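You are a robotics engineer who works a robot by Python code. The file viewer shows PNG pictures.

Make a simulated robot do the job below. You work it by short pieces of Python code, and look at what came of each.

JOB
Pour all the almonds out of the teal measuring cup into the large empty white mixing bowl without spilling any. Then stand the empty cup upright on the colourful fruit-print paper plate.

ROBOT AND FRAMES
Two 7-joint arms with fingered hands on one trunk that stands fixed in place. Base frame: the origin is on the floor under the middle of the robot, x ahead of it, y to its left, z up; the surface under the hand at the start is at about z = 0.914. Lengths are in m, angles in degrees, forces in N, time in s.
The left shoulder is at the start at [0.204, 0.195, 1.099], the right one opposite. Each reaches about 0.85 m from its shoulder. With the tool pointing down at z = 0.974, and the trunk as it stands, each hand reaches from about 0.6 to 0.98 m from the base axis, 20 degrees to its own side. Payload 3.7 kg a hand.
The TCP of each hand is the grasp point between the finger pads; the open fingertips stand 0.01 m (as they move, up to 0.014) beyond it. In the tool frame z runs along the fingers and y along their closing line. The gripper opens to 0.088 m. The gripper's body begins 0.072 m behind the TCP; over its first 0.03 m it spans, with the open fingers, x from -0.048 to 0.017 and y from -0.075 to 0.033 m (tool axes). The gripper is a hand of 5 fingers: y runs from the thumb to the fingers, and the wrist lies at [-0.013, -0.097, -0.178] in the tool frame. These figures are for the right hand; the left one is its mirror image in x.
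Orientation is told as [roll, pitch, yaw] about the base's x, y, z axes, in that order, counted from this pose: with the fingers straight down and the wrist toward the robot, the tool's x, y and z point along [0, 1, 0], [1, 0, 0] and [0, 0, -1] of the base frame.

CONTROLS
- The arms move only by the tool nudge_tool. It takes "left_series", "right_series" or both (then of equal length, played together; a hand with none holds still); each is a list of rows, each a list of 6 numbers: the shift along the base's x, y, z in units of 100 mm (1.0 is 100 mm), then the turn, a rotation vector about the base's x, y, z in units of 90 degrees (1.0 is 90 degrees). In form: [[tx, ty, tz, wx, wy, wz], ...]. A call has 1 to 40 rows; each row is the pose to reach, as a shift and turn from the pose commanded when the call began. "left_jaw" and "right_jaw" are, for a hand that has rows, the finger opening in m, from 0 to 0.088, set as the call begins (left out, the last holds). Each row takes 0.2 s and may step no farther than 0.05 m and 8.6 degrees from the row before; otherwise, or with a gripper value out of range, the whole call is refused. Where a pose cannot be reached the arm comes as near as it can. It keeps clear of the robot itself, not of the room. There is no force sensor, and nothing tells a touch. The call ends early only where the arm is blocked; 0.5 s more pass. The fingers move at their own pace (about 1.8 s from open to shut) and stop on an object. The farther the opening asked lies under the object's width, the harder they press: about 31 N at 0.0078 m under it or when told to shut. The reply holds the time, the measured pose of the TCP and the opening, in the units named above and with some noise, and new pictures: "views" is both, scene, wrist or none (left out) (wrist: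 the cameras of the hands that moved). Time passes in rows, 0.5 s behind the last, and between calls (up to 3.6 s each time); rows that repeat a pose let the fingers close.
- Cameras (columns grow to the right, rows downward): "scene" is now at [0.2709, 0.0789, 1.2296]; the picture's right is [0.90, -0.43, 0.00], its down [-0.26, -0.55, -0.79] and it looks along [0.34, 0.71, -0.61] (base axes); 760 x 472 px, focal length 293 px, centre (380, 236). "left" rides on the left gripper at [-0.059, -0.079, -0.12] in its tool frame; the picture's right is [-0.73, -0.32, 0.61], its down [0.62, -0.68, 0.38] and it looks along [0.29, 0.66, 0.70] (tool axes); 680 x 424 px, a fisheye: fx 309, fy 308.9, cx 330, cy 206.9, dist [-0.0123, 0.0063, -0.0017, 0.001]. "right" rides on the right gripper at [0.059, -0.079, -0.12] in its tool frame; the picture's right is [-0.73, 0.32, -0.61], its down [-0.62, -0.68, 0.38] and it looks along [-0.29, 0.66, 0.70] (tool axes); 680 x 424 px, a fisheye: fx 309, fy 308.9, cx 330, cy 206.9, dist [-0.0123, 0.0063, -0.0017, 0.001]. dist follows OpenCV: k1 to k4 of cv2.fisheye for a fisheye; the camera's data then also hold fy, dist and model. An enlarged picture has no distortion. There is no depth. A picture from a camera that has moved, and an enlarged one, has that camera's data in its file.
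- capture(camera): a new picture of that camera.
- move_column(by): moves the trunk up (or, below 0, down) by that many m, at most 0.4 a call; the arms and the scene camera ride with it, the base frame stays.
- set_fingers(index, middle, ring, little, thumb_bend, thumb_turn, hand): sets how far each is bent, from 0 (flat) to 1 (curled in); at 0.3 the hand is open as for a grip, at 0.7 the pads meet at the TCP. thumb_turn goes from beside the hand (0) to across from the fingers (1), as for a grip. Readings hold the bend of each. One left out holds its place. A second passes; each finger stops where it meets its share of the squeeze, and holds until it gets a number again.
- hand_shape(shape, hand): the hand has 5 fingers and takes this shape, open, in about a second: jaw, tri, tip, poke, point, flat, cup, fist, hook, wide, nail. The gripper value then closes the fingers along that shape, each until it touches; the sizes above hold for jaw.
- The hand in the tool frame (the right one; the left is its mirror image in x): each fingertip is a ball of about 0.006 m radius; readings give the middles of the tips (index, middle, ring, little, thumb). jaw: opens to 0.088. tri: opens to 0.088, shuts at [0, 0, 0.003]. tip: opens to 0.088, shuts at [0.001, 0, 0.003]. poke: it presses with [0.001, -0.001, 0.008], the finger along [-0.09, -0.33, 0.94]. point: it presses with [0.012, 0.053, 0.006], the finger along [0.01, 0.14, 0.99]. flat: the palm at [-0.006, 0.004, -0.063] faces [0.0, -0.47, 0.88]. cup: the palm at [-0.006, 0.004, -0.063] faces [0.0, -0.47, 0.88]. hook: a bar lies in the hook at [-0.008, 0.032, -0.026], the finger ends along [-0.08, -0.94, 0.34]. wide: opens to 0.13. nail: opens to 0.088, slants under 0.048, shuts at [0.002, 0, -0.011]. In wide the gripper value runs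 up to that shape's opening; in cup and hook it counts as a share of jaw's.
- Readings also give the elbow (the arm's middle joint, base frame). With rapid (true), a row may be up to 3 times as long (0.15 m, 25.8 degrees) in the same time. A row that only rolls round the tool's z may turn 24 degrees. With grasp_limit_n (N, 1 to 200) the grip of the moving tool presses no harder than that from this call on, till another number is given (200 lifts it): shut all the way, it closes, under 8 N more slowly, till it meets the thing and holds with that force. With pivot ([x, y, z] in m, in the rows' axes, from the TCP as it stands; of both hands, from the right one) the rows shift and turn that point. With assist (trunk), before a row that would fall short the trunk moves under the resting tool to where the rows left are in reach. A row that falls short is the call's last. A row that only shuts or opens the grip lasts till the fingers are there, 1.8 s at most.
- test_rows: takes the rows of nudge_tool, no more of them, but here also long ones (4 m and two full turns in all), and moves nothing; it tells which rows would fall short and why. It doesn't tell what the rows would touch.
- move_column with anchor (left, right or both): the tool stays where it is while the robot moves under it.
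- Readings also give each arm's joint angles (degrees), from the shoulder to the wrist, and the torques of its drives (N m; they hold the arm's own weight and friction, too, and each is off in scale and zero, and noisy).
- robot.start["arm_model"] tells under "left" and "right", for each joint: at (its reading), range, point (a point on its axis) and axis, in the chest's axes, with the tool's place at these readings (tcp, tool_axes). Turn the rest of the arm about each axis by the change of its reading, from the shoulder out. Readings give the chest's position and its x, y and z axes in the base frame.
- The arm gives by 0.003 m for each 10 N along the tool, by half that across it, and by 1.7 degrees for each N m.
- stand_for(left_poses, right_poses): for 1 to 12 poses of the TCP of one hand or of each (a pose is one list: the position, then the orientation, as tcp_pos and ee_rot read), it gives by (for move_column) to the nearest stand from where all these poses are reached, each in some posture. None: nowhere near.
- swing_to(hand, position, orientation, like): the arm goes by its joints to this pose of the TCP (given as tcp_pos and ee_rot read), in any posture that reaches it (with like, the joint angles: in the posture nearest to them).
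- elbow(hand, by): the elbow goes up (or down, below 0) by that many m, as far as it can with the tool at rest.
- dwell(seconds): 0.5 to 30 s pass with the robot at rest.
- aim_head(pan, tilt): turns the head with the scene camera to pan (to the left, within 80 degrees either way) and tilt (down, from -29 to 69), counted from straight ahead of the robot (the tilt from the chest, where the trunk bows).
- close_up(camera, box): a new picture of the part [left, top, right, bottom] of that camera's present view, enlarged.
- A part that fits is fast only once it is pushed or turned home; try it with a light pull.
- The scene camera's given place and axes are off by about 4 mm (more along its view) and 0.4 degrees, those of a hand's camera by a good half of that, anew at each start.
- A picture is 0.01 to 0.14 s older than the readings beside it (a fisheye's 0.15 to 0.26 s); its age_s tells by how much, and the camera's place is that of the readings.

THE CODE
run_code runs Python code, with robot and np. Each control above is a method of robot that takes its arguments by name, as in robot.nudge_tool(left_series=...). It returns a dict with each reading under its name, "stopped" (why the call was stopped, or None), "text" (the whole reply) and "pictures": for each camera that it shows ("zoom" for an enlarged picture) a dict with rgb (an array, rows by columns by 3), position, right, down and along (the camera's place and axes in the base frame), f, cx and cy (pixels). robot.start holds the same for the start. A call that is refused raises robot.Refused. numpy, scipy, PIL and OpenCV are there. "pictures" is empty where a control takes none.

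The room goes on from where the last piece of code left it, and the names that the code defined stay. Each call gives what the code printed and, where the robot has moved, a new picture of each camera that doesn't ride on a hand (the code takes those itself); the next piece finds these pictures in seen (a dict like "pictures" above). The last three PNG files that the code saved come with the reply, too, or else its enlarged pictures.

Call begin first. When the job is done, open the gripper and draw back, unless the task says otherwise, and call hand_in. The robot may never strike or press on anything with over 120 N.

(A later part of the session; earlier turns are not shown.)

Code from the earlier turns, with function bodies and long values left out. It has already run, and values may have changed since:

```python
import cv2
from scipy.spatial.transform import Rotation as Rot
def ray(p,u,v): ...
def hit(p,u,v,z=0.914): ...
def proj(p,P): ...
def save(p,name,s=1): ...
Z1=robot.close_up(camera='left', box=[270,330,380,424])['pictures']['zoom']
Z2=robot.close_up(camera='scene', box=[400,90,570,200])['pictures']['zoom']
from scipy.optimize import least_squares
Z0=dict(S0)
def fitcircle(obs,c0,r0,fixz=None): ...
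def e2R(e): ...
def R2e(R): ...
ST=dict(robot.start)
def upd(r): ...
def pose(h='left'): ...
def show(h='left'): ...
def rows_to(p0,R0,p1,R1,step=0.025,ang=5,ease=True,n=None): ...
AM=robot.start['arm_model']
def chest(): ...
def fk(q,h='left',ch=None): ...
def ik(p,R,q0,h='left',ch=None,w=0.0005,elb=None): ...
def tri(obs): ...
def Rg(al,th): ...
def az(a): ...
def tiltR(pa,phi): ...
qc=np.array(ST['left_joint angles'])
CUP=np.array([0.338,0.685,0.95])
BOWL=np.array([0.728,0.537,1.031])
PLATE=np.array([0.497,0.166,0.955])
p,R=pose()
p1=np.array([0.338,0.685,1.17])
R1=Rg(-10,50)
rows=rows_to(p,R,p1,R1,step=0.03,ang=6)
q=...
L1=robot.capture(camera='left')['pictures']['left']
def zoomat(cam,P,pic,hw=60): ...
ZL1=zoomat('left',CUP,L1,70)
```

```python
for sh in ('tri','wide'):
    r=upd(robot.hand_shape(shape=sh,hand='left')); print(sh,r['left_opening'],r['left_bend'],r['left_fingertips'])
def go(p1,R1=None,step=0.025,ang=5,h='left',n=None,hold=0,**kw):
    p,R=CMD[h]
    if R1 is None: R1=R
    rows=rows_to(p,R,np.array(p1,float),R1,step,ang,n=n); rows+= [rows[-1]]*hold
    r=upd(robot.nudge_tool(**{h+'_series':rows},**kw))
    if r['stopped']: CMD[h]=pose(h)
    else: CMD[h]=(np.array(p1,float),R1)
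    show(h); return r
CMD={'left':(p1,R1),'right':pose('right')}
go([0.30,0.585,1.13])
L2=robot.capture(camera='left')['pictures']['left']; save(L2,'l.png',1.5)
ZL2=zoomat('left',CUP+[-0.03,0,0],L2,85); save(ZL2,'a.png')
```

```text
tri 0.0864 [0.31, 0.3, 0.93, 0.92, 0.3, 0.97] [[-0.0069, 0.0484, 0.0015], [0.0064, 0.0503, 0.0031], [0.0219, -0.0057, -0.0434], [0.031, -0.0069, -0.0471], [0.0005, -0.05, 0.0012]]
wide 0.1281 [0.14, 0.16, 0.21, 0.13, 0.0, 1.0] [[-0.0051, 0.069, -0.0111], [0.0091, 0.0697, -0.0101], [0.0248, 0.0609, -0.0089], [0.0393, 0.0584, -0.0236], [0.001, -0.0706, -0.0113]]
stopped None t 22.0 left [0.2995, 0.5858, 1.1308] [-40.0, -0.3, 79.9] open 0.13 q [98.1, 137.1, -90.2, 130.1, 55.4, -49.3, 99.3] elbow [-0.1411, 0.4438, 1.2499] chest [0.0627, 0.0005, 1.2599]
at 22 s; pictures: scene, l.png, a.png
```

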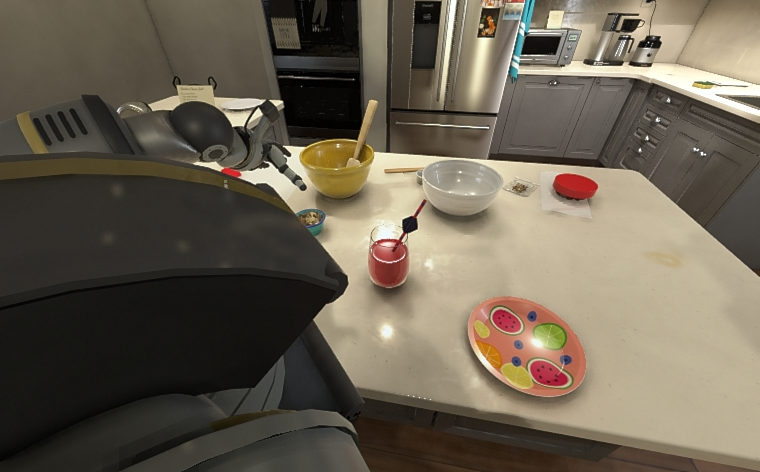

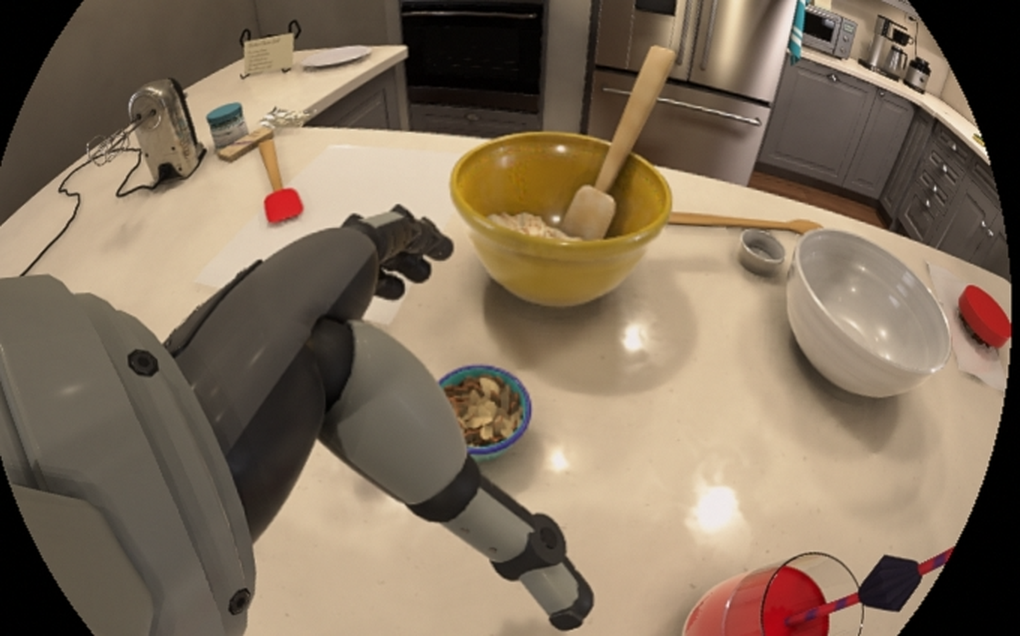

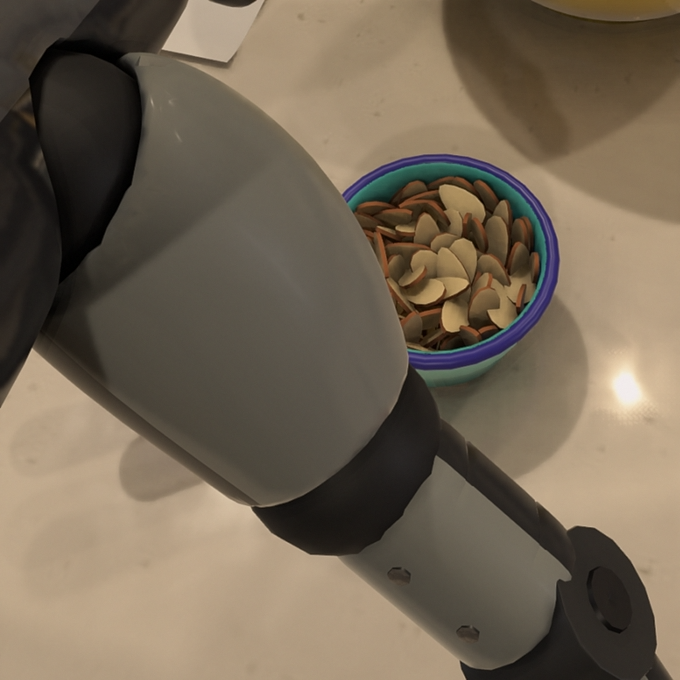

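```python
def rays(p,uv):
    uv=np.asarray(uv,float); x=(uv[:,0]-p['cx'])/p['f']; y=(uv[:,1]-p['cy'])/p['f']
    d=np.outer(x,p['right'])+np.outer(y,p['down'])+np.array(p['along']); return d/np.linalg.norm(d,axis=1)[:,None]
def purple(p):
    im=cv2.GaussianBlur(p['rgb'],(3,3),0).astype(int); r,g,b=im[...,0],im[...,1],im[...,2]
    return ((b-g>22)&(b-r>10)).astype(np.uint8)
def rimpts(p,c,r=0.039,skip=(130,215)):
    m=purple(p); out=[]
    for a in range(0,360,5):
        if skip and skip[0]<a<skip[1]: continue
        rr=np.linspace(r-0.012,r+0.012,240); uv=proj(p,c+np.outer(rr,az(a)))
        ok=(uv[:,0]>0)&(uv[:,1]>0)&(uv[:,0]<m.shape[1]-1)&(uv[:,1]<m.shape[0]-1)
        if not ok.all(): continue
        s=m[uv[:,1].round().astype(int),uv[:,0].round().astype(int)]
        i=np.where(s)[0]
        if len(i)>20 and i[0]>0 and i[-1]<239 and len(i)>0.8*(i[-1]-i[0]): out.append((a,uv[i[0]],uv[i[-1]]))
    return out
def fitrim(views,c0,which='mid'):
    data=[]
    for p in views:
        o=rimpts(p,np.array(c0)); data.append((p,np.array([(a+b)/2 for _,a,b in o])))
    def res(x):
        o=[]
        for p,uv in data:
            d=rays(p,uv); P=p['position']+d*((x[2]-p['position'][2])/d[:,2])[:,None]
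            o+=list((np.hypot(P[:,0]-x[0],P[:,1]-x[1])-x[3])*1000)
        return o
    s=least_squares(res,list(c0)+[0.038],loss='soft_l1',f_scale=0.5)
    return s.x,np.std(s.fun),[len(d[1]) for d in data]
c0=[0.337,0.68,0.968]
for vs in ([ZL1,ZL2],[ZL1,Z1],[ZL1,ZL2,Z1]):
    print(fitrim(vs,c0))
r=upd(robot.aim_head(pan=68,tilt=35)); S3=r['pictures']['scene']
ZS3=zoomat('scene',CUP+[-0.03,0,0],S3,40); save(ZS3,'a.png')
```

```text
(array([0.3373, 0.6883, 0.9528, 0.0393]), np.float64(0.15902660871553592), [32, 51])
(array([0.3392, 0.6881, 0.955 , 0.0392]), np.float64(0.6923740564619124), [32, 56])
(array([0.3377, 0.6876, 0.955 , 0.0389]), np.float64(1.0508788270557217), [32, 51, 56])
at 23 s; pictures: scene, a.png
```

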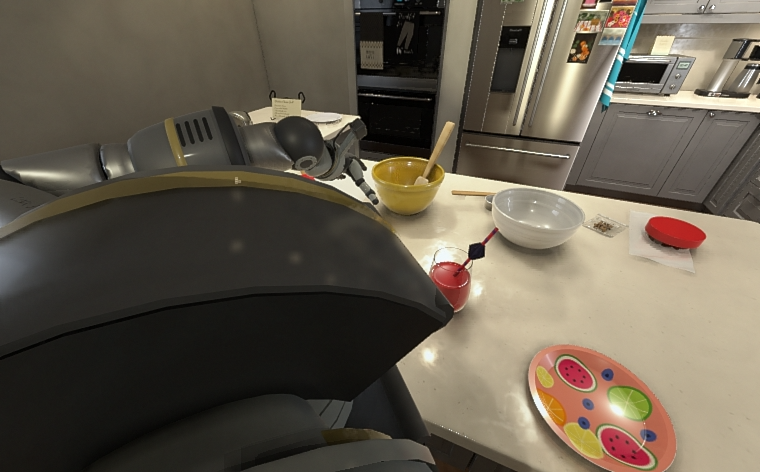

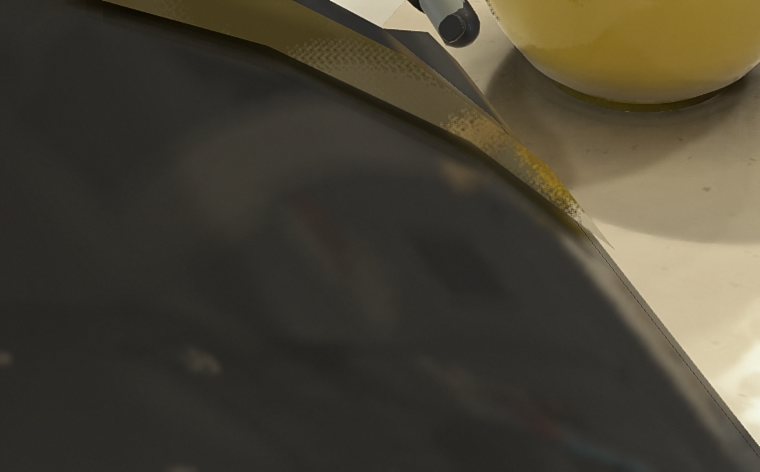

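```python
RIM=np.array([0.3377,0.688,0.954])
p,R=CMD['right']; R1=e2R([0,0,62])
print(robot.test_rows(right_series=rows_to(p,R,[0.55,-0.22,1.38],R1))['text'])
go([0.55,-0.22,1.38],R1,h='right',right_jaw=0.078)
r=upd(robot.aim_head(pan=-25,tilt=0)); Sx=r['pictures']['scene']
print(r['right_opening'],r['right_bend'],r['right_fingertips'])
p,R=pose('right')
Zx=zoomat('scene',p-0.05*R[:,2],Sx,65)
def drawtool(pic,p,R,pts,col=(255,0,0)):
    im=pic['rgb'].copy()
    for u,v in proj(pic,p+np.array(pts)@R.T): cv2.circle(im,(int(u),int(v)),2,col,-1)
    return im
grid=[[0,y,z] for y in np.arange(-0.06,0.061,0.01) for z in np.arange(-0.08,0.011,0.01)]
save(drawtool(Zx,p,R,grid),'a.png',1.6)
```

```text
right hand would fall short: row 11, 12, 13, 14, 15, 16, 17, 18, 19 (row 11: joint 7 at its end (1 is at the shoulder); short by 0.009 m and 7.0 degrees; another posture of the arm reaches the last pose; with assist the robot looks for a place from which the rows are in reach)
right fingertips at the last pose, as now bent (base frame): [[0.57, -0.174, 1.379], [0.583, -0.18, 1.378], [0.595, -0.186, 1.381], [0.606, -0.194, 1.397], [0.528, -0.264, 1.38]]
stopped None t 25.6 right [0.5504, -0.2585, 1.3733] [0.5, 0.0, 31.7] open 0.0781 q [108.5, 51.0, -52.9, 86.9, -88.0, 99.9, -172.5] elbow [0.3005, -0.4398, 1.3227] chest [0.0616, -0.0, 1.2609]
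0.0781 [0.34, 0.34, 0.35, 0.36, 0.35, 0.98] [[0.0054, 0.0444, 0.0028], [-0.0096, 0.0452, 0.0034], [-0.023, 0.0457, -0.0004], [-0.0359, 0.045, -0.0149], [-0.0003, -0.046, 0.0014]]
at 28 s; pictures: scene, a.png
```

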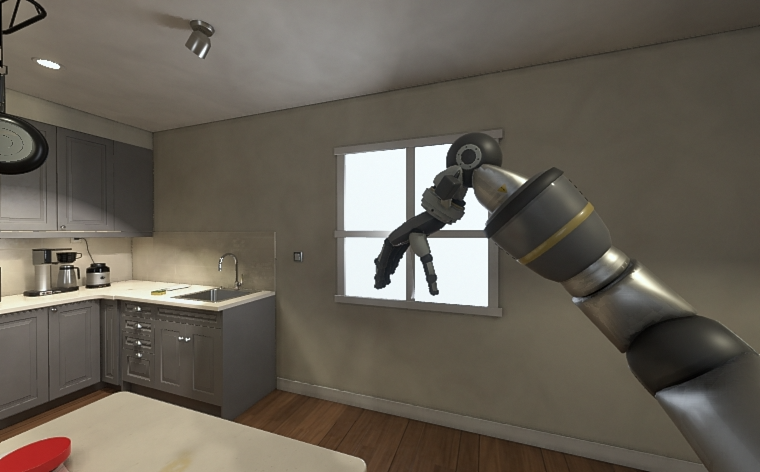

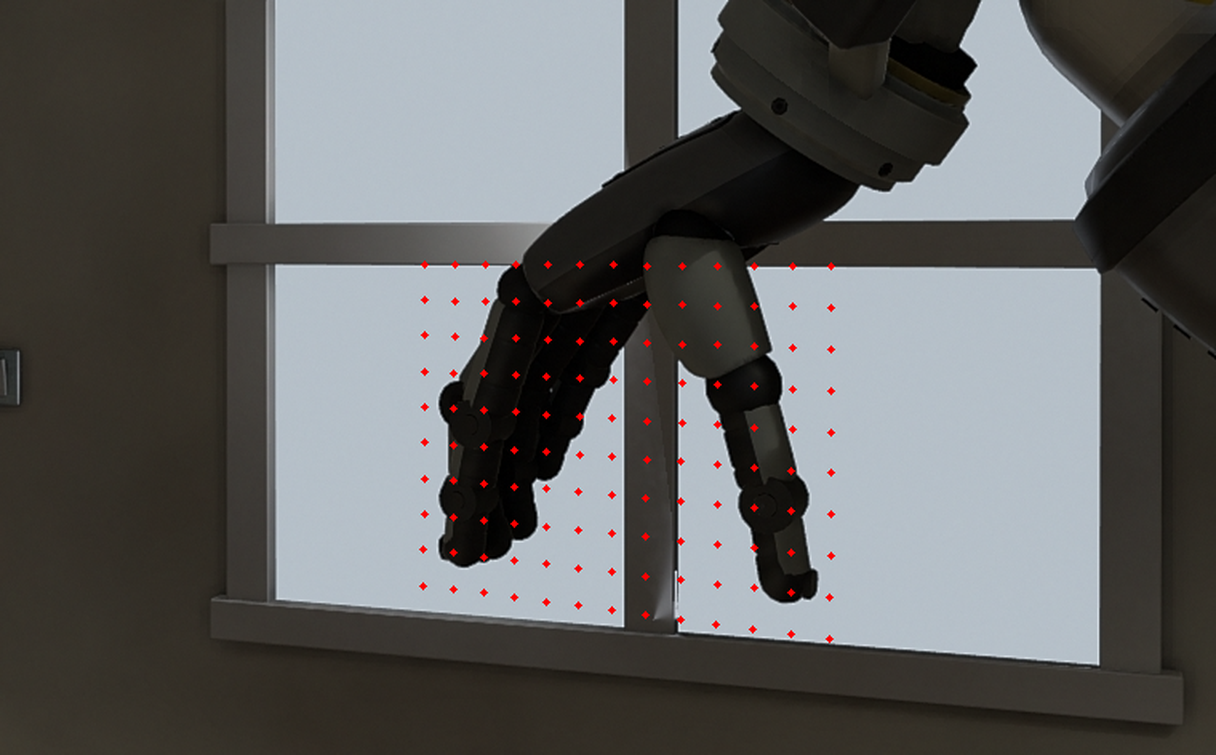

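```python
def go(p1,R1=None,step=0.025,ang=5,h='left',n=None,hold=0,**kw):
    p,R=CMD[h]
    if R1 is None: R1=R
    rows=rows_to(p,R,np.array(p1,float),R1,step,ang,n=n); rows+= [rows[-1]]*hold
    return play(rows,h,**kw)
def play(rows,h='left',force=False,**kw):
    p,R=CMD[h]
    t=robot.test_rows(**{h+'_series':rows})['text']
    if not t.startswith('every row is in reach') and not force:
        print('NOT MOVED:',t); raise RuntimeError('short')
    r=upd(robot.nudge_tool(**{h+'_series':rows},**kw))
    p1=p+np.array(rows[-1][:3])/10; R1=Rot.from_rotvec(np.array(rows[-1][3:])*90,degrees=True).as_matrix()@R
    pm,Rm=pose(h); ep=np.linalg.norm(pm-p1); er=np.degrees(Rot.from_matrix(Rm@R1.T).magnitude())
    CMD[h]=(p1,R1); show(h)
    if r['stopped'] or ep>0.006 or er>2.5:
        CMD[h]=(pm,Rm); print('DEVIATION',ep,er,r['text'][:300]); raise RuntimeError('deviation')
    return r
CMD['right']=pose('right')
go([0.52,-0.33,1.38],e2R([0,0,0]),h='right',right_jaw=0.088)
go([0.33,0.66,1.26])
r=upd(robot.move_column(by=-0.10)); show(); print(ST['chest axes'])
CMD={'left':pose('left'),'right':pose('right')}
print('handle end',hit(L1,350/1.5,590/1.5,0.953), 'text',tri([(Z1,346,497),(ZL1,60,425),(Z0,200,237)]))
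r=upd(robot.aim_head(pan=45,tilt=28))
```

```text
stopped None t 30.0 right [0.5198, -0.3309, 1.3825] [0.0, 0.0, 0.1] open 0.0881 q [114.0, 60.0, -57.7, 94.8, -98.4, 106.1, -149.3] elbow [0.2537, -0.4721, 1.3309] chest [0.0613, -0.0001, 1.2614]
stopped None t 32.2 left [0.3309, 0.6598, 1.262] [-40.0, -0.2, 79.7] open 0.13 q [90.6, 124.5, -64.6, 107.6, 77.3, -60.9, 81.3] elbow [-0.0813, 0.4861, 1.2881] chest [0.0623, -0.0004, 1.2602]
stopped None t 34.0 left [0.3273, 0.6623, 1.1631] [-40.5, -0.1, 80.1] open 0.13 q [91.2, 142.8, -65.2, 110.2, 96.5, -43.6, 71.0] elbow [-0.0664, 0.4173, 1.2534] chest [0.141, 0.0012, 1.1604]
[[0.928, -0.0001, -0.3727], [0.0, 1.0, -0.0002], [0.3727, 0.0002, 0.928]]
handle end [0.2228 0.7092 0.953 ] text (array([0.2693, 0.6953, 0.9663]), [[-6.5, 3.4], [1.5, 5.8], [1.3, 2.9]])
at 36 s; pictures: scene
```

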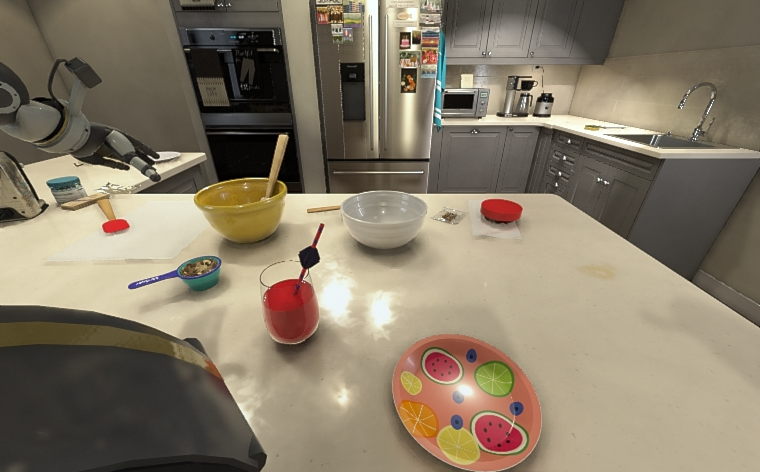

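```python
S4=seen['scene']
ZS4=robot.close_up(camera='scene',box=[115,240,240,305])['pictures']['zoom']
print('rim',fitrim([ZS4,ZL1],[0.337,0.69,0.958]))
STRAW=np.array([0.4555,0.3972,1.117]); GL=np.array([0.40,0.432,1.04])
def segd(P,a,b):
    t=np.clip((P-a)@(b-a)/((b-a)@(b-a)),0,1); return np.linalg.norm(P-a-t*(b-a))
def clear(pts,tcp):
    segs=[(pts[1],pts[3]),(pts[3],pts[5]),(pts[5],tcp)]
    return min(segd(P,a,b) for P in (STRAW,GL) for a,b in segs)
def simpath(way,q,pr=True,nsub=4):
    for k in range(1,len(way)):
        (p0,R0),(p1,R1)=way[k-1][-2:],way[k][-2:]
        rv=Rot.from_matrix(R1@R0.T).as_rotvec(); cm=9; em=0
        for i in range(1,nsub+1):
            s=i/nsub; pp=p0+(p1-p0)*s
            q,e=ik(pp,Rot.from_rotvec(rv*s).as_matrix()@R0,q); pts=fk(q)[2]; cm=min(cm,clear(pts,pp)); em=max(em,e)
        if pr: print(way[k][0],q.round(0),round(em,2),'elb',pts[3].round(2),'wr',pts[5].round(2),'clear',round(cm,3))
    return q
TH=50
def pourpose(al,phi,beta=0,lipz=0.03,back=0.02):
    T=tiltR(al+beta,phi); lip=BOWL+[0,0,lipz]-back*az(al+beta)
    return lip-T@(0.04*az(al+beta)-0.01*az(al)+[0,0,0.013]),T@Rg(al,TH)
G=np.array([0.348,0.686,0.942])
qs=np.array(ST['left_joint angles'])
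q1=simpath([('now',)+pose(),('grasp',G,Rg(-10,TH)),('lift',G+[0,0,0.2],Rg(-10,TH))],qs)
for al in (-75,-60,-45):
    print(al)
    simpath([('lift',G+[0,0,0.2],Rg(-10,TH)),('mid',np.array([0.55,0.62,1.16]),Rg((al-10)/2,TH))]+[(phi,)+pourpose(al,phi,lipz=0.06 if phi<30 else 0.03) for phi in (0,30,60,90,120,150)],q1,nsub=3)
```

```text
rim (array([0.3377, 0.6878, 0.9632, 0.0401]), np.float64(1.0285103422129696), [56, 30])
grasp [ 108.  133. -104.  107.   60.  -24.   89.] 0.0 elb [-0.04  0.46  1.16] wr [0.21 0.61 1.07] clear 0.245
lift [ 97. 135. -68. 105.  90. -47.  71.] 0.0 elb [-0.05  0.45  1.22] wr [0.21 0.61 1.27] clear 0.249
-75
mid [ 97. 101. -55.  84.  99. -59.  45.] 0.0 elb [0.13 0.53 1.18] wr [0.39 0.63 1.29] clear 0.244
0 [114.  53. -52.  11. 100. -78. -16.] 0.52 elb [0.38 0.44 1.18] wr [0.58 0.67 1.21] clear 0.107
30 [110.  62. -62.  45.  82. -71.  -2.] 0.0 elb [0.34 0.48 1.16] wr [0.61 0.6  1.24] clear 0.116
60 [113.  62. -72.  63.  56. -74.   7.] 0.0 elb [0.34 0.48 1.17] wr [0.64 0.51 1.25] clear 0.118
90 [114.  59. -82.  73.  32. -82.  10.] 0.0 elb [0.36 0.46 1.16] wr [0.66 0.42 1.21] clear 0.082
120 [113.  54. -94.  76.   9. -89.   9.] 0.0 elb [0.38 0.45 1.15] wr [0.68 0.36 1.14] clear 0.041
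150 [ 110.   50. -108.   73.  -11.  -94.    6.] 0.0 elb [0.4  0.43 1.13] wr [0.68 0.35 1.04] clear 0.015
-60
mid [ 93. 104. -53.  90.  92. -57.  57.] 0.0 elb [0.12 0.52 1.19] wr [0.39 0.61 1.29] clear 0.24
0 [ 96.  71. -52.  54. 101. -61.  18.] 0.0 elb [0.29 0.5  1.13] wr [0.56 0.64 1.21] clear 0.155
30 [106.  68. -62.  61.  72. -70.  24.] 0.0 elb [0.31 0.49 1.15] wr [0.6  0.57 1.24] clear 0.145
60 [113.  60. -72.  64.  48. -83.  22.] 0.0 elb [0.35 0.47 1.16] wr [0.65 0.49 1.25] clear 0.108
90 [116.  52. -84.  64.  29. -92.  18.] 0.0 elb [0.39 0.44 1.17] wr [0.69 0.41 1.21] clear 0.071
120 [114.  44. -98.  60.  13. -97.  12.] 0.0 elb [0.42 0.41 1.16] wr [0.72 0.35 1.14] clear 0.039
150 [ 110.   39. -112.   54.   -1.  -99.    5.] 0.0 elb [0.44 0.38 1.13] wr [0.73 0.34 1.04] clear 0.022
-45
mid [ 90. 105. -51.  94.  84. -57.  71.] 0.0 elb [0.11 0.52 1.19] wr [0.4  0.59 1.29] clear 0.234
0 [ 89.  80. -52.  73.  86. -52.  49.] 0.0 elb [0.25 0.52 1.14] wr [0.54 0.59 1.21] clear 0.172
30 [101.  70. -58.  71.  60. -76.  46.] 0.0 elb [0.3  0.5  1.14] wr [0.59 0.54 1.24] clear 0.137
60 [112.  57. -69.  62.  41. -93.  35.] 0.0 elb [0.37 0.46 1.16] wr [0.66 0.47 1.25] clear 0.093
90 [ 116.   44.  -83.   50.   26. -100.   23.] 0.0 elb [0.42 0.4  1.17] wr [0.73 0.4  1.21] clear 0.059
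120 [113.  31. -97.  33.  15. -99.  11.] 0.0 elb [0.46 0.34 1.15] wr [0.77 0.36 1.14] clear 0.054
150 [ 103.   19. -105.   11.   -0.  -90.   -1.] 0.38 elb [0.48 0.27 1.09] wr [0.78 0.35 1.04] clear 0.088
at 36 s; pictures: 046_zoom.png
```

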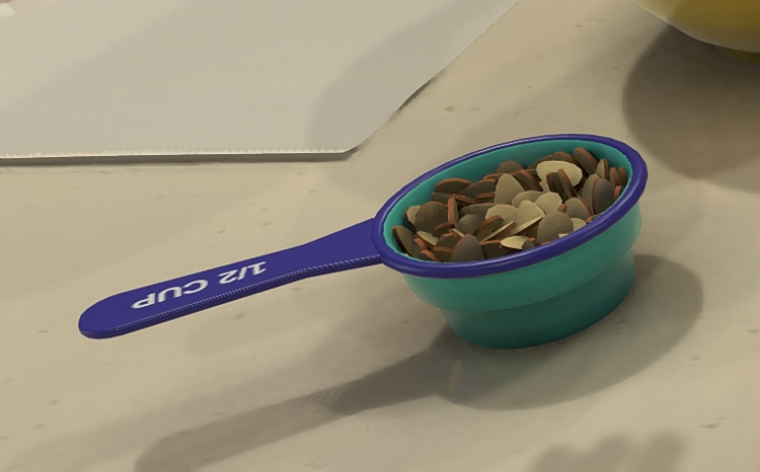

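```python
def chm(z):
    x=np.interp(z,[1.108,1.160,1.259],[0.188,0.141,0.064]); pt=np.interp(z,[1.108,1.160,1.259],[31.6,21.9,6.6])
    return np.array([x,0,z]),Rot.from_euler('y',pt,degrees=True).as_matrix()
RG=np.array(AM['left']['range'])
def ikup(p,R,q0,ch,ez):
    rg=RG; q0=np.clip(np.array(q0,float),rg[:,0]+5.1,rg[:,1]-5.1)
    def res(q):
        pp,RR,pts=fk(q,'left',ch)
        return list((pp-p)*100)+list(Rot.from_matrix(RR@R.T).as_rotvec()*20)+list((q-q0)*0.0002)+[(pts[3][2]-ez)*1.0]
    s=least_squares(res,q0,bounds=(rg[:,0]+5,rg[:,1]-5),max_nfev=40)
    return s.x,np.linalg.norm(s.fun[:6])
import time; t0=time.time()
for zc in (1.16,1.21):
  ch=chm(zc)
  for al,beta in ((-75,0),(-60,0),(-75,25),(-90,25)):
    q=np.array([130,60,-50,60,80,-80,0.]); print('z',zc,'al',al,'beta',beta)
    for phi in (0,60,110,145):
        pp,RR=pourpose(al,phi,beta,lipz=0.06 if phi<30 else (0.02 if phi<120 else 0.045))
        q,e=ikup(pp,RR,q,ch,1.30); pts=fk(q,'left',ch)[2]
        print('  ',phi,q.round(0),round(e,2),'elb',pts[3].round(2),'wr',pts[5].round(2),'clear',round(clear(pts,pp),3))
print(time.time()-t0)
```

```text
z 1.16 al -75 beta 0
   0 [116.  53. -63.  11. 110. -77. -17.] 0.53 elb [0.38 0.44 1.18] wr [0.58 0.67 1.21] clear 0.108
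   60 [ 141.   61. -123.   63.   77.  -59.   14.] 0.01 elb [0.33 0.47 1.23] wr [0.64 0.51 1.24] clear 0.148
   110 [ 142.   46. -142.   76.   41.  -76.   31.] 0.0 elb [0.38 0.42 1.25] wr [0.67 0.38 1.16] clear 0.106
   145 [ 131.   42. -142.   74.   15.  -92.   22.] 0.0 elb [0.41 0.4  1.22] wr [0.68 0.35 1.07] clear 0.068
z 1.16 al -60 beta 0
   0 [ 133.   73. -112.   54.  128.  -50.   12.] 0.0 elb [0.28 0.5  1.19] wr [0.56 0.64 1.21] clear 0.19
   60 [ 149.   55. -139.   64.   79.  -62.   34.] 0.0 elb [0.34 0.46 1.26] wr [0.65 0.49 1.24] clear 0.153
   110 [ 136.   38. -142.   61.   51.  -84.   31.] 0.0 elb [0.42 0.38 1.24] wr [0.71 0.37 1.16] clear 0.113
   145 [ 125.   32. -142.   56.   28.  -96.   18.] 0.0 elb [0.45 0.36 1.2 ] wr [0.73 0.34 1.07] clear 0.081
z 1.16 al -75 beta 25
   0 [ 132.   65. -118.   37.  150.  -64.  -13.] 0.01 elb [0.32 0.49 1.2 ] wr [0.57 0.67 1.21] clear 0.174
   60 [ 138.   41. -142.   31.  112.  -76.    1.] 0.0 elb [0.41 0.4  1.25] wr [0.69 0.52 1.27] clear 0.134
   110 [ 119.   21. -142.   11.   77.  -90.   -6.] 1.71 elb [0.48 0.29 1.17] wr [0.77 0.39 1.18] clear 0.117
   145 [ 110.   17. -142.   11.   48.  -95.  -13.] 3.23 elb [0.48 0.27 1.12] wr [0.78 0.34 1.09] clear 0.127
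z 1.16 al -90 beta 25
   0 [115.  53. -59.  11. 109. -85. -26.] 2.63 elb [0.38 0.45 1.18] wr [0.58 0.68 1.2 ] clear 0.111
   60 [ 134.   42. -131.   27.  108.  -75.  -16.] 0.01 elb [0.41 0.4  1.23] wr [0.69 0.53 1.27] clear 0.123
   110 [ 130.   29. -142.   37.   72.  -84.   -0.] 0.0 elb [0.45 0.34 1.22] wr [0.76 0.38 1.18] clear 0.116
   145 [ 116.   22. -142.   27.   44.  -93.   -5.] 0.01 elb [0.48 0.3  1.15] wr [0.78 0.34 1.09] clear 0.106
z 1.21 al -75 beta 0
   0 [100.  50. -56.  11. 108. -69. -18.] 2.2 elb [0.35 0.43 1.2 ] wr [0.57 0.66 1.2 ] clear 0.132
   60 [ 114.   56. -101.   51.   70.  -58.   11.] 0.01 elb [0.33 0.45 1.23] wr [0.64 0.51 1.24] clear 0.143
   110 [ 120.   42. -134.   62.   38.  -72.   31.] 0.01 elb [0.38 0.4  1.26] wr [0.67 0.38 1.16] clear 0.109
   145 [ 112.   33. -142.   56.   19.  -85.   26.] 0.0 elb [0.41 0.36 1.22] wr [0.68 0.35 1.07] clear 0.08
z 1.21 al -60 beta 0
   0 [109.  65. -99.  40. 133. -48.   4.] 0.0 elb [0.29 0.48 1.21] wr [0.56 0.64 1.21] clear 0.183
   60 [ 127.   50. -131.   53.   79.  -58.   32.] 0.0 elb [0.34 0.44 1.28] wr [0.65 0.49 1.24] clear 0.157
   110 [ 116.   29. -142.   42.   56.  -76.   30.] 0.0 elb [0.42 0.34 1.24] wr [0.71 0.37 1.16] clear 0.121
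   145 [ 100.   20. -142.   22.   34.  -81.   14.] 0.01 elb [0.44 0.29 1.16] wr [0.73 0.34 1.07] clear 0.108
z 1.21 al -75 beta 25
   0 [101.  51. -64.  11. 116. -73. -19.] 0.46 elb [0.35 0.44 1.21] wr [0.56 0.66 1.21] clear 0.137
   60 [110.  35. -82.  11.  64. -78.  -6.] 1.08 elb [0.41 0.36 1.24] wr [0.68 0.51 1.27] clear 0.125
   110 [103.  22. -92.  11.  30. -87.  -4.] 4.23 elb [0.44 0.29 1.2 ] wr [0.74 0.38 1.19] clear 0.126
   145 [ 95.  17. -98.  11.   6. -92. -12.] 6.3 elb [0.44 0.27 1.15] wr [0.74 0.33 1.1 ] clear 0.128
z 1.21 al -90 beta 25
   0 [101.  51. -63.  11. 117. -76. -29.] 4.27 elb [0.35 0.44 1.21] wr [0.56 0.66 1.21] clear 0.137
   60 [109.  36. -78.  11.  66. -75. -22.] 1.28 elb [0.41 0.37 1.24] wr [0.67 0.52 1.27] clear 0.124
   110 [102.  22. -91.  11.  29. -79. -11.] 1.36 elb [0.44 0.29 1.19] wr [0.74 0.38 1.18] clear 0.124
   145 [ 95.  18. -98.  11.   3. -84. -11.] 2.64 elb [0.44 0.27 1.15] wr [0.74 0.33 1.09] clear 0.126
2.963696002960205
at 36 s; pictures: none, as the robot has not moved
```

```python
AL=-55
def lipz(phi): return np.interp(phi,[0,30,60,100,125,150],[0.07,0.04,0.015,0.015,0.045,0.07])
def pp_(phi,dz=0): 
    p,R=pourpose(AL,phi,0,lipz=lipz(phi)+dz,back=0.02); return p,R
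def status():
    pts=fk(ST['left_joint angles'])[2]; print('   clear',round(clear(pts,pose()[0]),3),'wrist',pts[5].round(3))
go([0.42,0.64,1.19],Rg(-25,TH)); status()
r=upd(robot.elbow(hand='left',by=0.08)); show(); status()
go(*pp_(0,0.07)); status()
```

```text
stopped None t 37.5 left [0.4224, 0.6371, 1.1875] [-39.6, 0.3, 64.8] open 0.13 q [90.1, 126.7, -55.0, 101.2, 101.4, -52.3, 60.3] elbow [0.0041, 0.4735, 1.2361] chest [0.1421, -0.0011, 1.1594]
   clear 0.252 wrist [0.27  0.601 1.316]
stopped None t 38.5 left [0.4226, 0.637, 1.1872] [-39.5, 0.3, 65.0] open 0.13 q [70.5, 136.0, -54.5, 101.2, 120.6, -36.3, 51.6] elbow [0.0065, 0.4438, 1.3115] chest [0.1425, -0.0013, 1.1591]
   clear 0.252 wrist [0.271 0.601 1.316]
stopped None t 42.5 left [0.702, 0.5751, 1.155] [-39.6, 0.2, 35.0] open 0.13 q [-14.4, 115.3, 28.0, 55.8, 140.3, -46.9, 18.1] elbow [0.2783, 0.4894, 1.2608] chest [0.1423, -0.0011, 1.1592]
   clear 0.222 wrist [0.553 0.62  1.285]
at 43 s; pictures: scene
```

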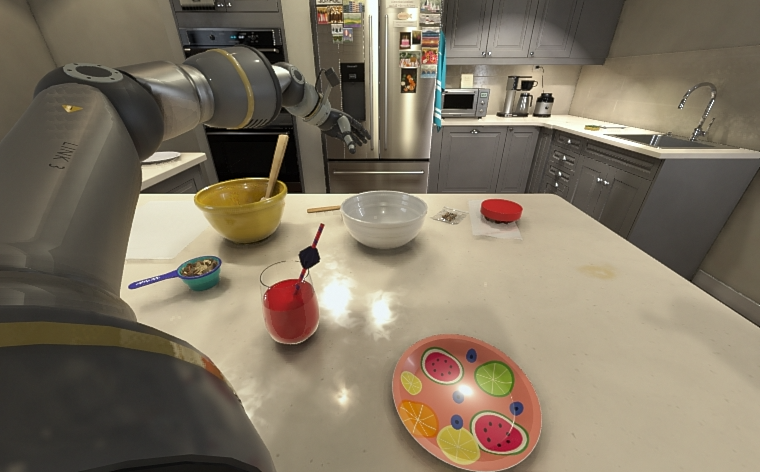

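```python
q=np.array(ST['left_joint angles'])
simpath([('now',)+CMD['left']]+[(phi,)+pp_(phi) for phi in (0,30,60,90,110,130,150)],q,nsub=4)
def rows_from(poses,h='left'):
    p,R=CMD[h]
    return [[float(x) for x in list((pp-p)*10)+list(Rot.from_matrix(RR@R.T).as_rotvec(degrees=True)/90)] for pp,RR in poses]
print(robot.test_rows(left_series=rows_from([pp_(phi) for phi in range(0,151,5)]))['text'])
L3=robot.capture(camera='left')['pictures']['left']; save(L3,'l.png',1.5)
```

```text
0 [-19. 111.  28.  61. 141. -39.  15.] 0.0 elb [0.27 0.5  1.23] wr [0.55 0.62 1.22] clear 0.202
30 [-15. 126.  11.  64. 123. -40.  27.] 0.0 elb [0.31 0.46 1.29] wr [0.59 0.56 1.25] clear 0.19
60 [-22. 144.   0.  65. 111. -44.  37.] 0.0 elb [0.37 0.39 1.33] wr [0.65 0.48 1.24] clear 0.177
90 [-34. 146.  19.  60.  79. -69.  39.] 0.0 elb [0.41 0.37 1.29] wr [0.7 0.4 1.2] clear 0.151
110 [-44. 146.  34.  56.  57. -85.  31.] 0.0 elb [0.43 0.37 1.24] wr [0.73 0.37 1.16] clear 0.121
130 [-54. 146.  49.  51.  33. -96.  17.] 0.0 elb [0.45 0.36 1.2 ] wr [0.74 0.34 1.12] clear 0.087
150 [ -62.  146.   56.   48.   11. -100.    4.] 0.0 elb [0.45 0.36 1.16] wr [0.75 0.34 1.08] clear 0.059
every row is in reach
left fingertips at the last pose, as now bent (base frame): [[0.793, 0.568, 1.116], [0.796, 0.566, 1.13], [0.801, 0.559, 1.142], [0.81, 0.537, 1.15], [0.679, 0.485, 1.121]]
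at 43 s; pictures: scene, l.png
```

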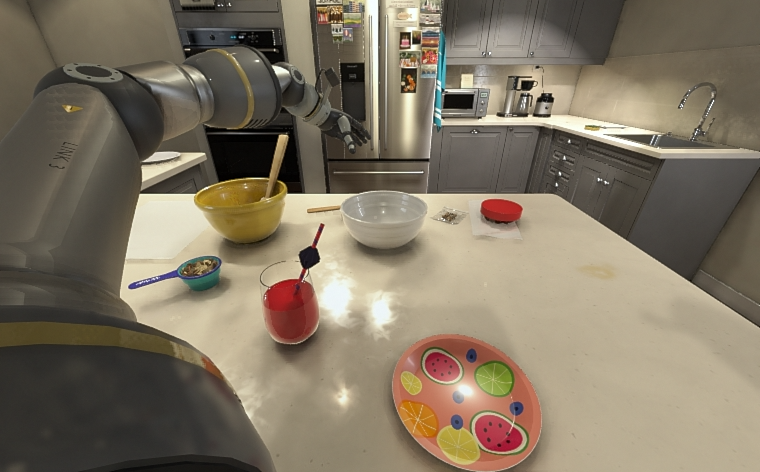

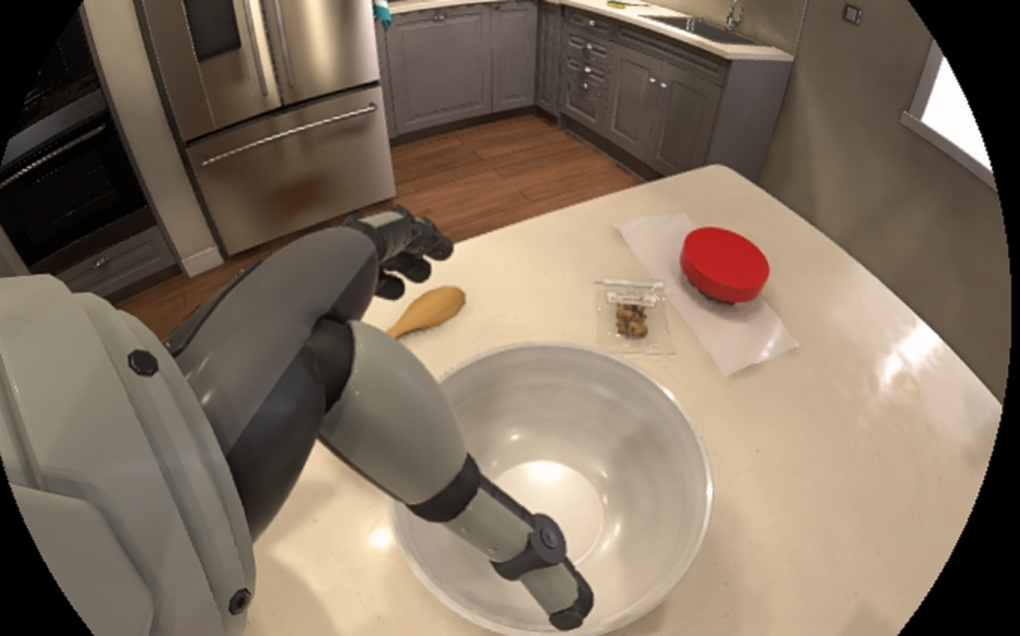

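```python
f15=lambda l:[(u/1.5,v/1.5) for u,v in l]
print(fitcircle([(L3,f15([(440,379),(490,351),(550,342),(620,357),(680,405),(711,490),(690,565),(640,617),(470,623),(410,560),(391,505)])),(L2,f15([(786,290),(830,229),(900,262),(950,340),(915,378)])),(L1,f15([(865,312),(940,350),(979,440),(930,486)]))],[.73,.54,1.03],.11))
for zc in (1.11,1.16,1.19):
  ch=chm(zc)
  for al in (-55,-65,-75,-85):
    out=[]
    for q0 in ([-34,140,19,60,79,-69,39],[136,38,-135,61,51,-84,31]):
      q=np.array(q0,float); o=[]
      for phi in (110,130,150):
        pp,RR=pourpose(al,phi,0,lipz=lipz(phi)); q,e=ikup(pp,RR,q,ch,1.33); pts=fk(q,'left',ch)[2]
        o.append((round(float(clear(pts,pp)),3),round(float(e),1)))
      out.append((o,q.round(0).tolist()))
    print(zc,al,'B',out[0],'A',out[1])
```

```text
(array([0.75  , 0.5537, 1.    , 0.113 ]), array([ -5. ,  -2.2,  -1. ,   1.3,  -1.9,  -2.3,  -1.9,   4. ,   7.3,  -7.6, -10.8,  30.1,   6. ,   4.6,   1.9,  -0.8,   8.9,   9.6,   6.2, -12.2]))
1.11 -55 B ([(0.119, 0.0), (0.094, 0.0), (0.072, 0.0)], [-35.0, 142.0, 37.0, 68.0, 23.0, -105.0, 9.0]) A ([(0.101, 0.0), (0.089, 0.0), (0.07, 0.0)], [145.0, 38.0, -142.0, 68.0, 23.0, -106.0, 9.0])
1.11 -65 B ([(0.129, 0.0), (0.111, 0.0), (0.09, 0.0)], [-26.0, 142.0, 25.0, 80.0, 26.0, -99.0, 18.0]) A ([(0.099, 0.0), (0.086, 0.0), (0.066, 0.0)], [149.0, 44.0, -142.0, 80.0, 16.0, -102.0, 11.0])
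1.11 -75 B ([(0.132, 0.0), (0.115, 0.0), (0.095, 0.0)], [-19.0, 142.0, 17.0, 89.0, 24.0, -93.0, 26.0]) A ([(0.091, 0.0), (0.078, 0.0), (0.058, 0.0)], [153.0, 50.0, -142.0, 89.0, 8.0, -97.0, 11.0])
1.11 -85 B ([(0.128, 0.0), (0.111, 0.0), (0.091, 0.0)], [-13.0, 142.0, 9.0, 96.0, 18.0, -87.0, 33.0]) A ([(0.085, 0.0), (0.067, 0.0), (0.048, 0.0)], [155.0, 57.0, -142.0, 96.0, -0.0, -90.0, 12.0])
1.16 -55 B ([(0.1, 0.0), (0.059, 0.3), (0.051, 1.2)], [-61.0, 142.0, 59.0, 56.0, 8.0, -101.0, 4.0]) A ([(0.116, 0.0), (0.104, 0.0), (0.087, 0.0)], [123.0, 29.0, -142.0, 48.0, 28.0, -97.0, 11.0])
1.16 -65 B ([(0.125, 0.0), (0.098, 0.0), (0.069, 0.0)], [-54.0, 142.0, 44.0, 63.0, 15.0, -97.0, 13.0]) A ([(0.115, 0.0), (0.102, 0.0), (0.081, 0.0)], [129.0, 36.0, -142.0, 63.0, 20.0, -96.0, 16.0])
1.16 -75 B ([(0.133, 0.0), (0.112, 0.0), (0.087, 0.0)], [-44.0, 142.0, 29.0, 75.0, 18.0, -91.0, 23.0]) A ([(0.11, 0.0), (0.095, 0.0), (0.071, 0.0)], [132.0, 42.0, -142.0, 75.0, 11.0, -93.0, 18.0])
1.16 -85 B ([(0.132, 0.0), (0.113, 0.0), (0.089, 0.0)], [-37.0, 142.0, 18.0, 83.0, 15.0, -86.0, 33.0]) A ([(0.103, 0.0), (0.084, 0.0), (0.059, 0.0)], [135.0, 48.0, -142.0, 83.0, 2.0, -88.0, 20.0])
1.19 -55 B ([(0.1, 1.0), (0.093, 2.8), (0.081, 4.1)], [-61.0, 142.0, 47.0, 61.0, 17.0, -97.0, 11.0]) A ([(0.121, 0.0), (0.112, 0.0), (0.104, 0.0)], [108.0, 22.0, -142.0, 27.0, 31.0, -89.0, 9.0])
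1.19 -65 B ([(0.115, 0.0), (0.09, 0.6), (0.078, 1.9)], [-61.0, 142.0, 45.0, 63.0, 14.0, -93.0, 15.0]) A ([(0.122, 0.0), (0.109, 0.0), (0.089, 0.0)], [117.0, 31.0, -142.0, 51.0, 23.0, -91.0, 17.0])
1.19 -75 B ([(0.13, 0.0), (0.106, 0.0), (0.076, 0.0)], [-60.0, 142.0, 40.0, 65.0, 12.0, -90.0, 20.0]) A ([(0.118, 0.0), (0.102, 0.0), (0.079, 0.0)], [121.0, 37.0, -142.0, 65.0, 14.0, -89.0, 21.0])
1.19 -85 B ([(0.132, 0.0), (0.111, 0.0), (0.083, 0.0)], [-51.0, 142.0, 26.0, 75.0, 12.0, -85.0, 31.0]) A ([(0.111, 0.0), (0.092, 0.0), (0.066, 0.0)], [124.0, 44.0, -142.0, 75.0, 4.0, -86.0, 24.0])
at 43 s; pictures: none, as the robot has not moved
```

```python
def fitc2(obs,x0):
    D=[(np.array(p['position']),np.array([ray(p,u,v) for u,v in pts])) for p,pts in obs]
    th=np.linspace(0,2*np.pi,3000)
    def res(x):
        o=[]
        for c,d in D:
            P=c+d*((x[2]-c[2])/d[:,2])[:,None]; rad=P[:,:2]-x[:2]; rn=np.linalg.norm(rad,axis=1); rad/=rn[:,None]
            t=np.stack([-rad[:,1],rad[:,0],0*rn],1); n=np.cross(t,d); n/=np.linalg.norm(n,axis=1)[:,None]
            o+=list((rn-x[3])*np.abs((n[:,:2]*rad).sum(1))*1000)
        return o
    s=least_squares(res,x0,loss='soft_l1'); return s.x,s.fun.round(1)
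obsb=[(L3,f15([(440,379),(490,351),(550,342),(620,357),(680,405),(711,490),(690,565),(640,617),(470,623),(410,560),(391,505)])),(L2,f15([(830,229),(900,262),(950,340)])),(L1,f15([(865,312),(940,350),(979,440)]))]
xb,rs=fitc2(obsb,[.73,.54,1.03,.105]); print(xb,rs)
xb2,rs=fitc2(obsb+[(Z2,[(160,172),(625,205),(340,110),(420,264),(220,121),(520,136),(240,233),(560,252)])],[.73,.54,1.03,.105]); print(xb2,rs)
def circ(c,r): return np.array([np.array(c[:3])+r*az(a) for a in range(0,360,6)])
def draw(pic,P,col=(255,0,0),s=1.5,im=None):
    if im is None: im=cv2.resize(pic['rgb'],None,fx=s,fy=s,interpolation=cv2.INTER_CUBIC)
    for u,v in proj(pic,P): cv2.circle(im,(int((u+.5)*s),int((v+.5)*s)),1,col,-1)
    return im
save(draw(L3,circ(xb,xb[3])),'a.png'); save(draw(L2,circ(xb,xb[3])),'b.png')
```

```text
[0.746  0.5531 1.009  0.1087] [-0.5  0.2  0.3  0.8 -0.5 -0.6 -0.3  1.6  3.1 -0.8 -1.7 -0.1 -2.1 -1.4  3.8  1.6  0.6]
[0.7416 0.5533 1.0183 0.1049] [-0.5  0.2  0.4  1.  -0.2 -0.3 -0.1  1.7  3.  -0.8 -1.7 -4.6 -7.6 -3.2  2.1 -3.  -2.4  0.   9.2  5.9 -0.4  5.1  6.8 -0.5  1.1]
at 43 s; pictures: a.png, b.png
```

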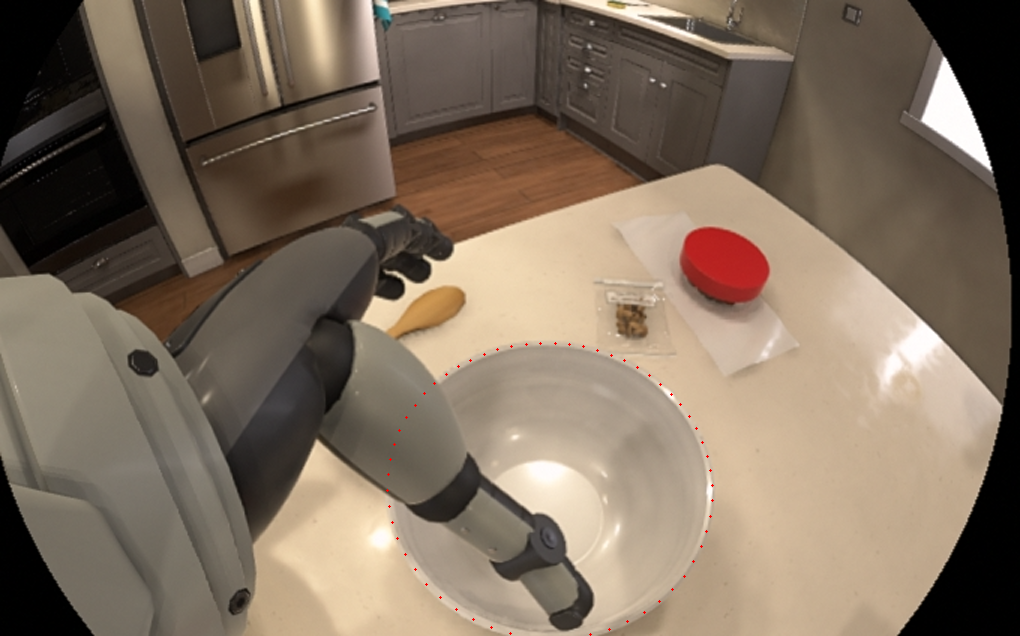

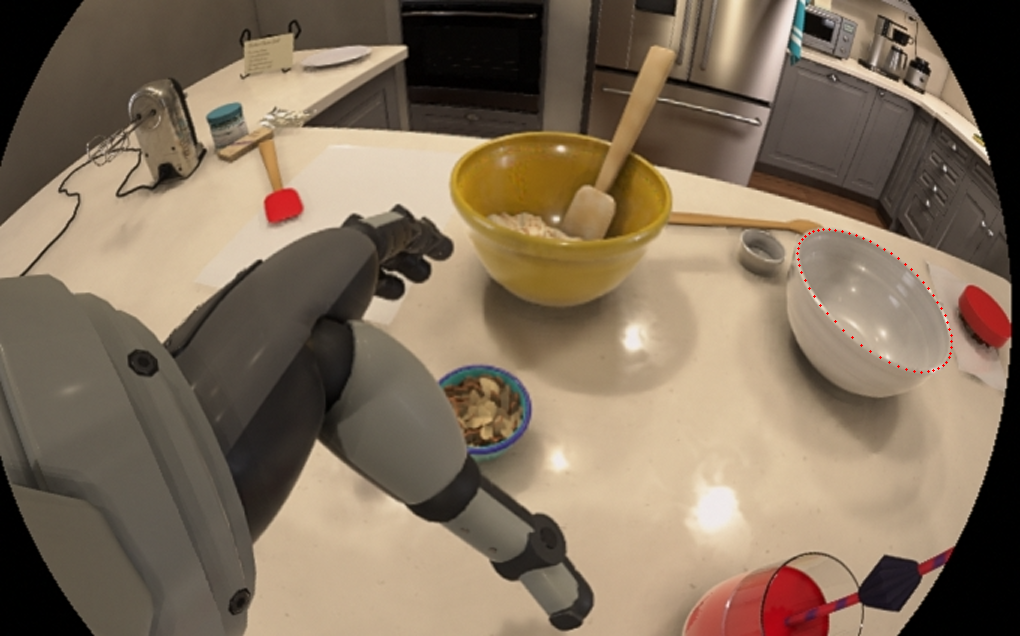

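```python
BOWL=np.array([0.744,0.553,1.02])
def alp(phi): return np.interp(phi,[0,100,150],[-55,-75,-78])
def lipz(phi): return np.interp(phi,[0,30,60,100,125,150],[0.075,0.045,0.02,0.02,0.05,0.08])
def pp_(phi,dz=0): return pourpose(alp(phi),phi,0,lipz=lipz(phi)+dz,back=0.02)
simpath([('now',)+CMD['left']]+[(phi,)+pp_(phi) for phi in (0,30,60,90,110,130,150)],np.array(ST['left_joint angles']),nsub=4)
go(*pp_(0,0.03)); status()
for a,b in ((0,60),(60,100)):
    play(rows_from([pp_(phi,0.03) for phi in np.arange(a+4,b+1,4)])); status()
```

```text
0 [-30. 114.  35.  50. 149. -42.   8.] 0.0 elb [0.3  0.49 1.23] wr [0.56 0.64 1.21] clear 0.19
30 [-28. 126.  22.  49. 134. -45.   9.] 0.0 elb [0.34 0.46 1.26] wr [0.61 0.59 1.24] clear 0.175
60 [-27. 140.   7.  56. 117. -40.  17.] 0.0 elb [0.37 0.41 1.3 ] wr [0.66 0.51 1.23] clear 0.164
90 [-29. 146.   8.  65.  79. -47.  34.] 0.0 elb [0.4  0.38 1.3 ] wr [0.68 0.43 1.19] clear 0.152
110 [-33. 146.  15.  69.  56. -61.  38.] 0.0 elb [0.41 0.37 1.29] wr [0.69 0.39 1.16] clear 0.136
130 [-38. 146.  19.  71.  39. -74.  35.] 0.0 elb [0.42 0.37 1.27] wr [0.69 0.37 1.12] clear 0.118
150 [-43. 146.  20.  71.  23. -84.  30.] 0.0 elb [0.43 0.37 1.25] wr [0.68 0.37 1.08] clear 0.097
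stopped None t 43.8 left [0.7179, 0.5917, 1.1093] [-39.6, 0.2, 35.0] open 0.13 q [-30.2, 115.1, 39.0, 48.4, 144.0, -45.6, 11.3] elbow [0.2985, 0.4878, 1.234] chest [0.1395, 0.0007, 1.1629]
   clear 0.197 wrist [0.567 0.638 1.24 ]
stopped None t 47.2 left [0.7292, 0.5925, 1.0876] [20.3, 0.1, 22.8] open 0.13 q [-27.7, 137.4, 16.0, 52.8, 110.0, -46.3, 15.8] elbow [0.366, 0.4157, 1.2962] chest [0.1391, 0.0009, 1.163]
   clear 0.175 wrist [0.658 0.511 1.26 ]
stopped None t 49.7 left [0.74, 0.5775, 1.0998] [60.3, 0.2, 15.2] open 0.13 q [-34.0, 137.0, 31.5, 66.7, 55.1, -64.4, 28.1] elbow [0.388, 0.4112, 1.2754] chest [0.1431, -0.0002, 1.1617]
   clear 0.137 wrist [0.686 0.409 1.199]
at 50 s; pictures: scene
```

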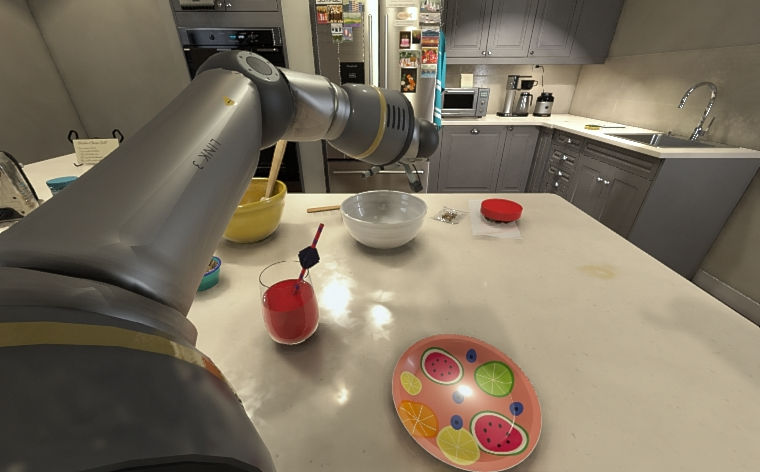

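```python
play(rows_from([pp_(phi,0.03) for phi in np.arange(105,126,5)])); status()
save(robot.capture(camera='scene')['pictures']['scene'],'a.png')
if clear(fk(ST['left_joint angles'])[2],pose()[0])>0.10:
    play(rows_from([pp_(phi,0.03) for phi in np.arange(130,146,5)])); status()
Rr=robot.capture(camera='right')['pictures']['right']; save(Rr,'r.png')
```

```text
stopped None t 51.4 left [0.7443, 0.5632, 1.129] [85.2, 0.2, 13.6] open 0.13 q [-39.0, 138.2, 35.7, 70.4, 32.8, -77.7, 24.4] elbow [0.3997, 0.4061, 1.2576] chest [0.1438, -0.0001, 1.1582]
   clear 0.113 wrist [0.692 0.37  1.155]
stopped None t 52.6 left [0.7454, 0.554, 1.1481] [105.2, 0.1, 12.6] open 0.13 q [-43.5, 138.3, 36.5, 71.4, 15.8, -84.8, 18.9] elbow [0.4105, 0.4045, 1.2379] chest [0.1437, -0.0002, 1.158]
   clear 0.091 wrist [0.69  0.362 1.114]
at 53 s; pictures: scene, a.png, r.png
```

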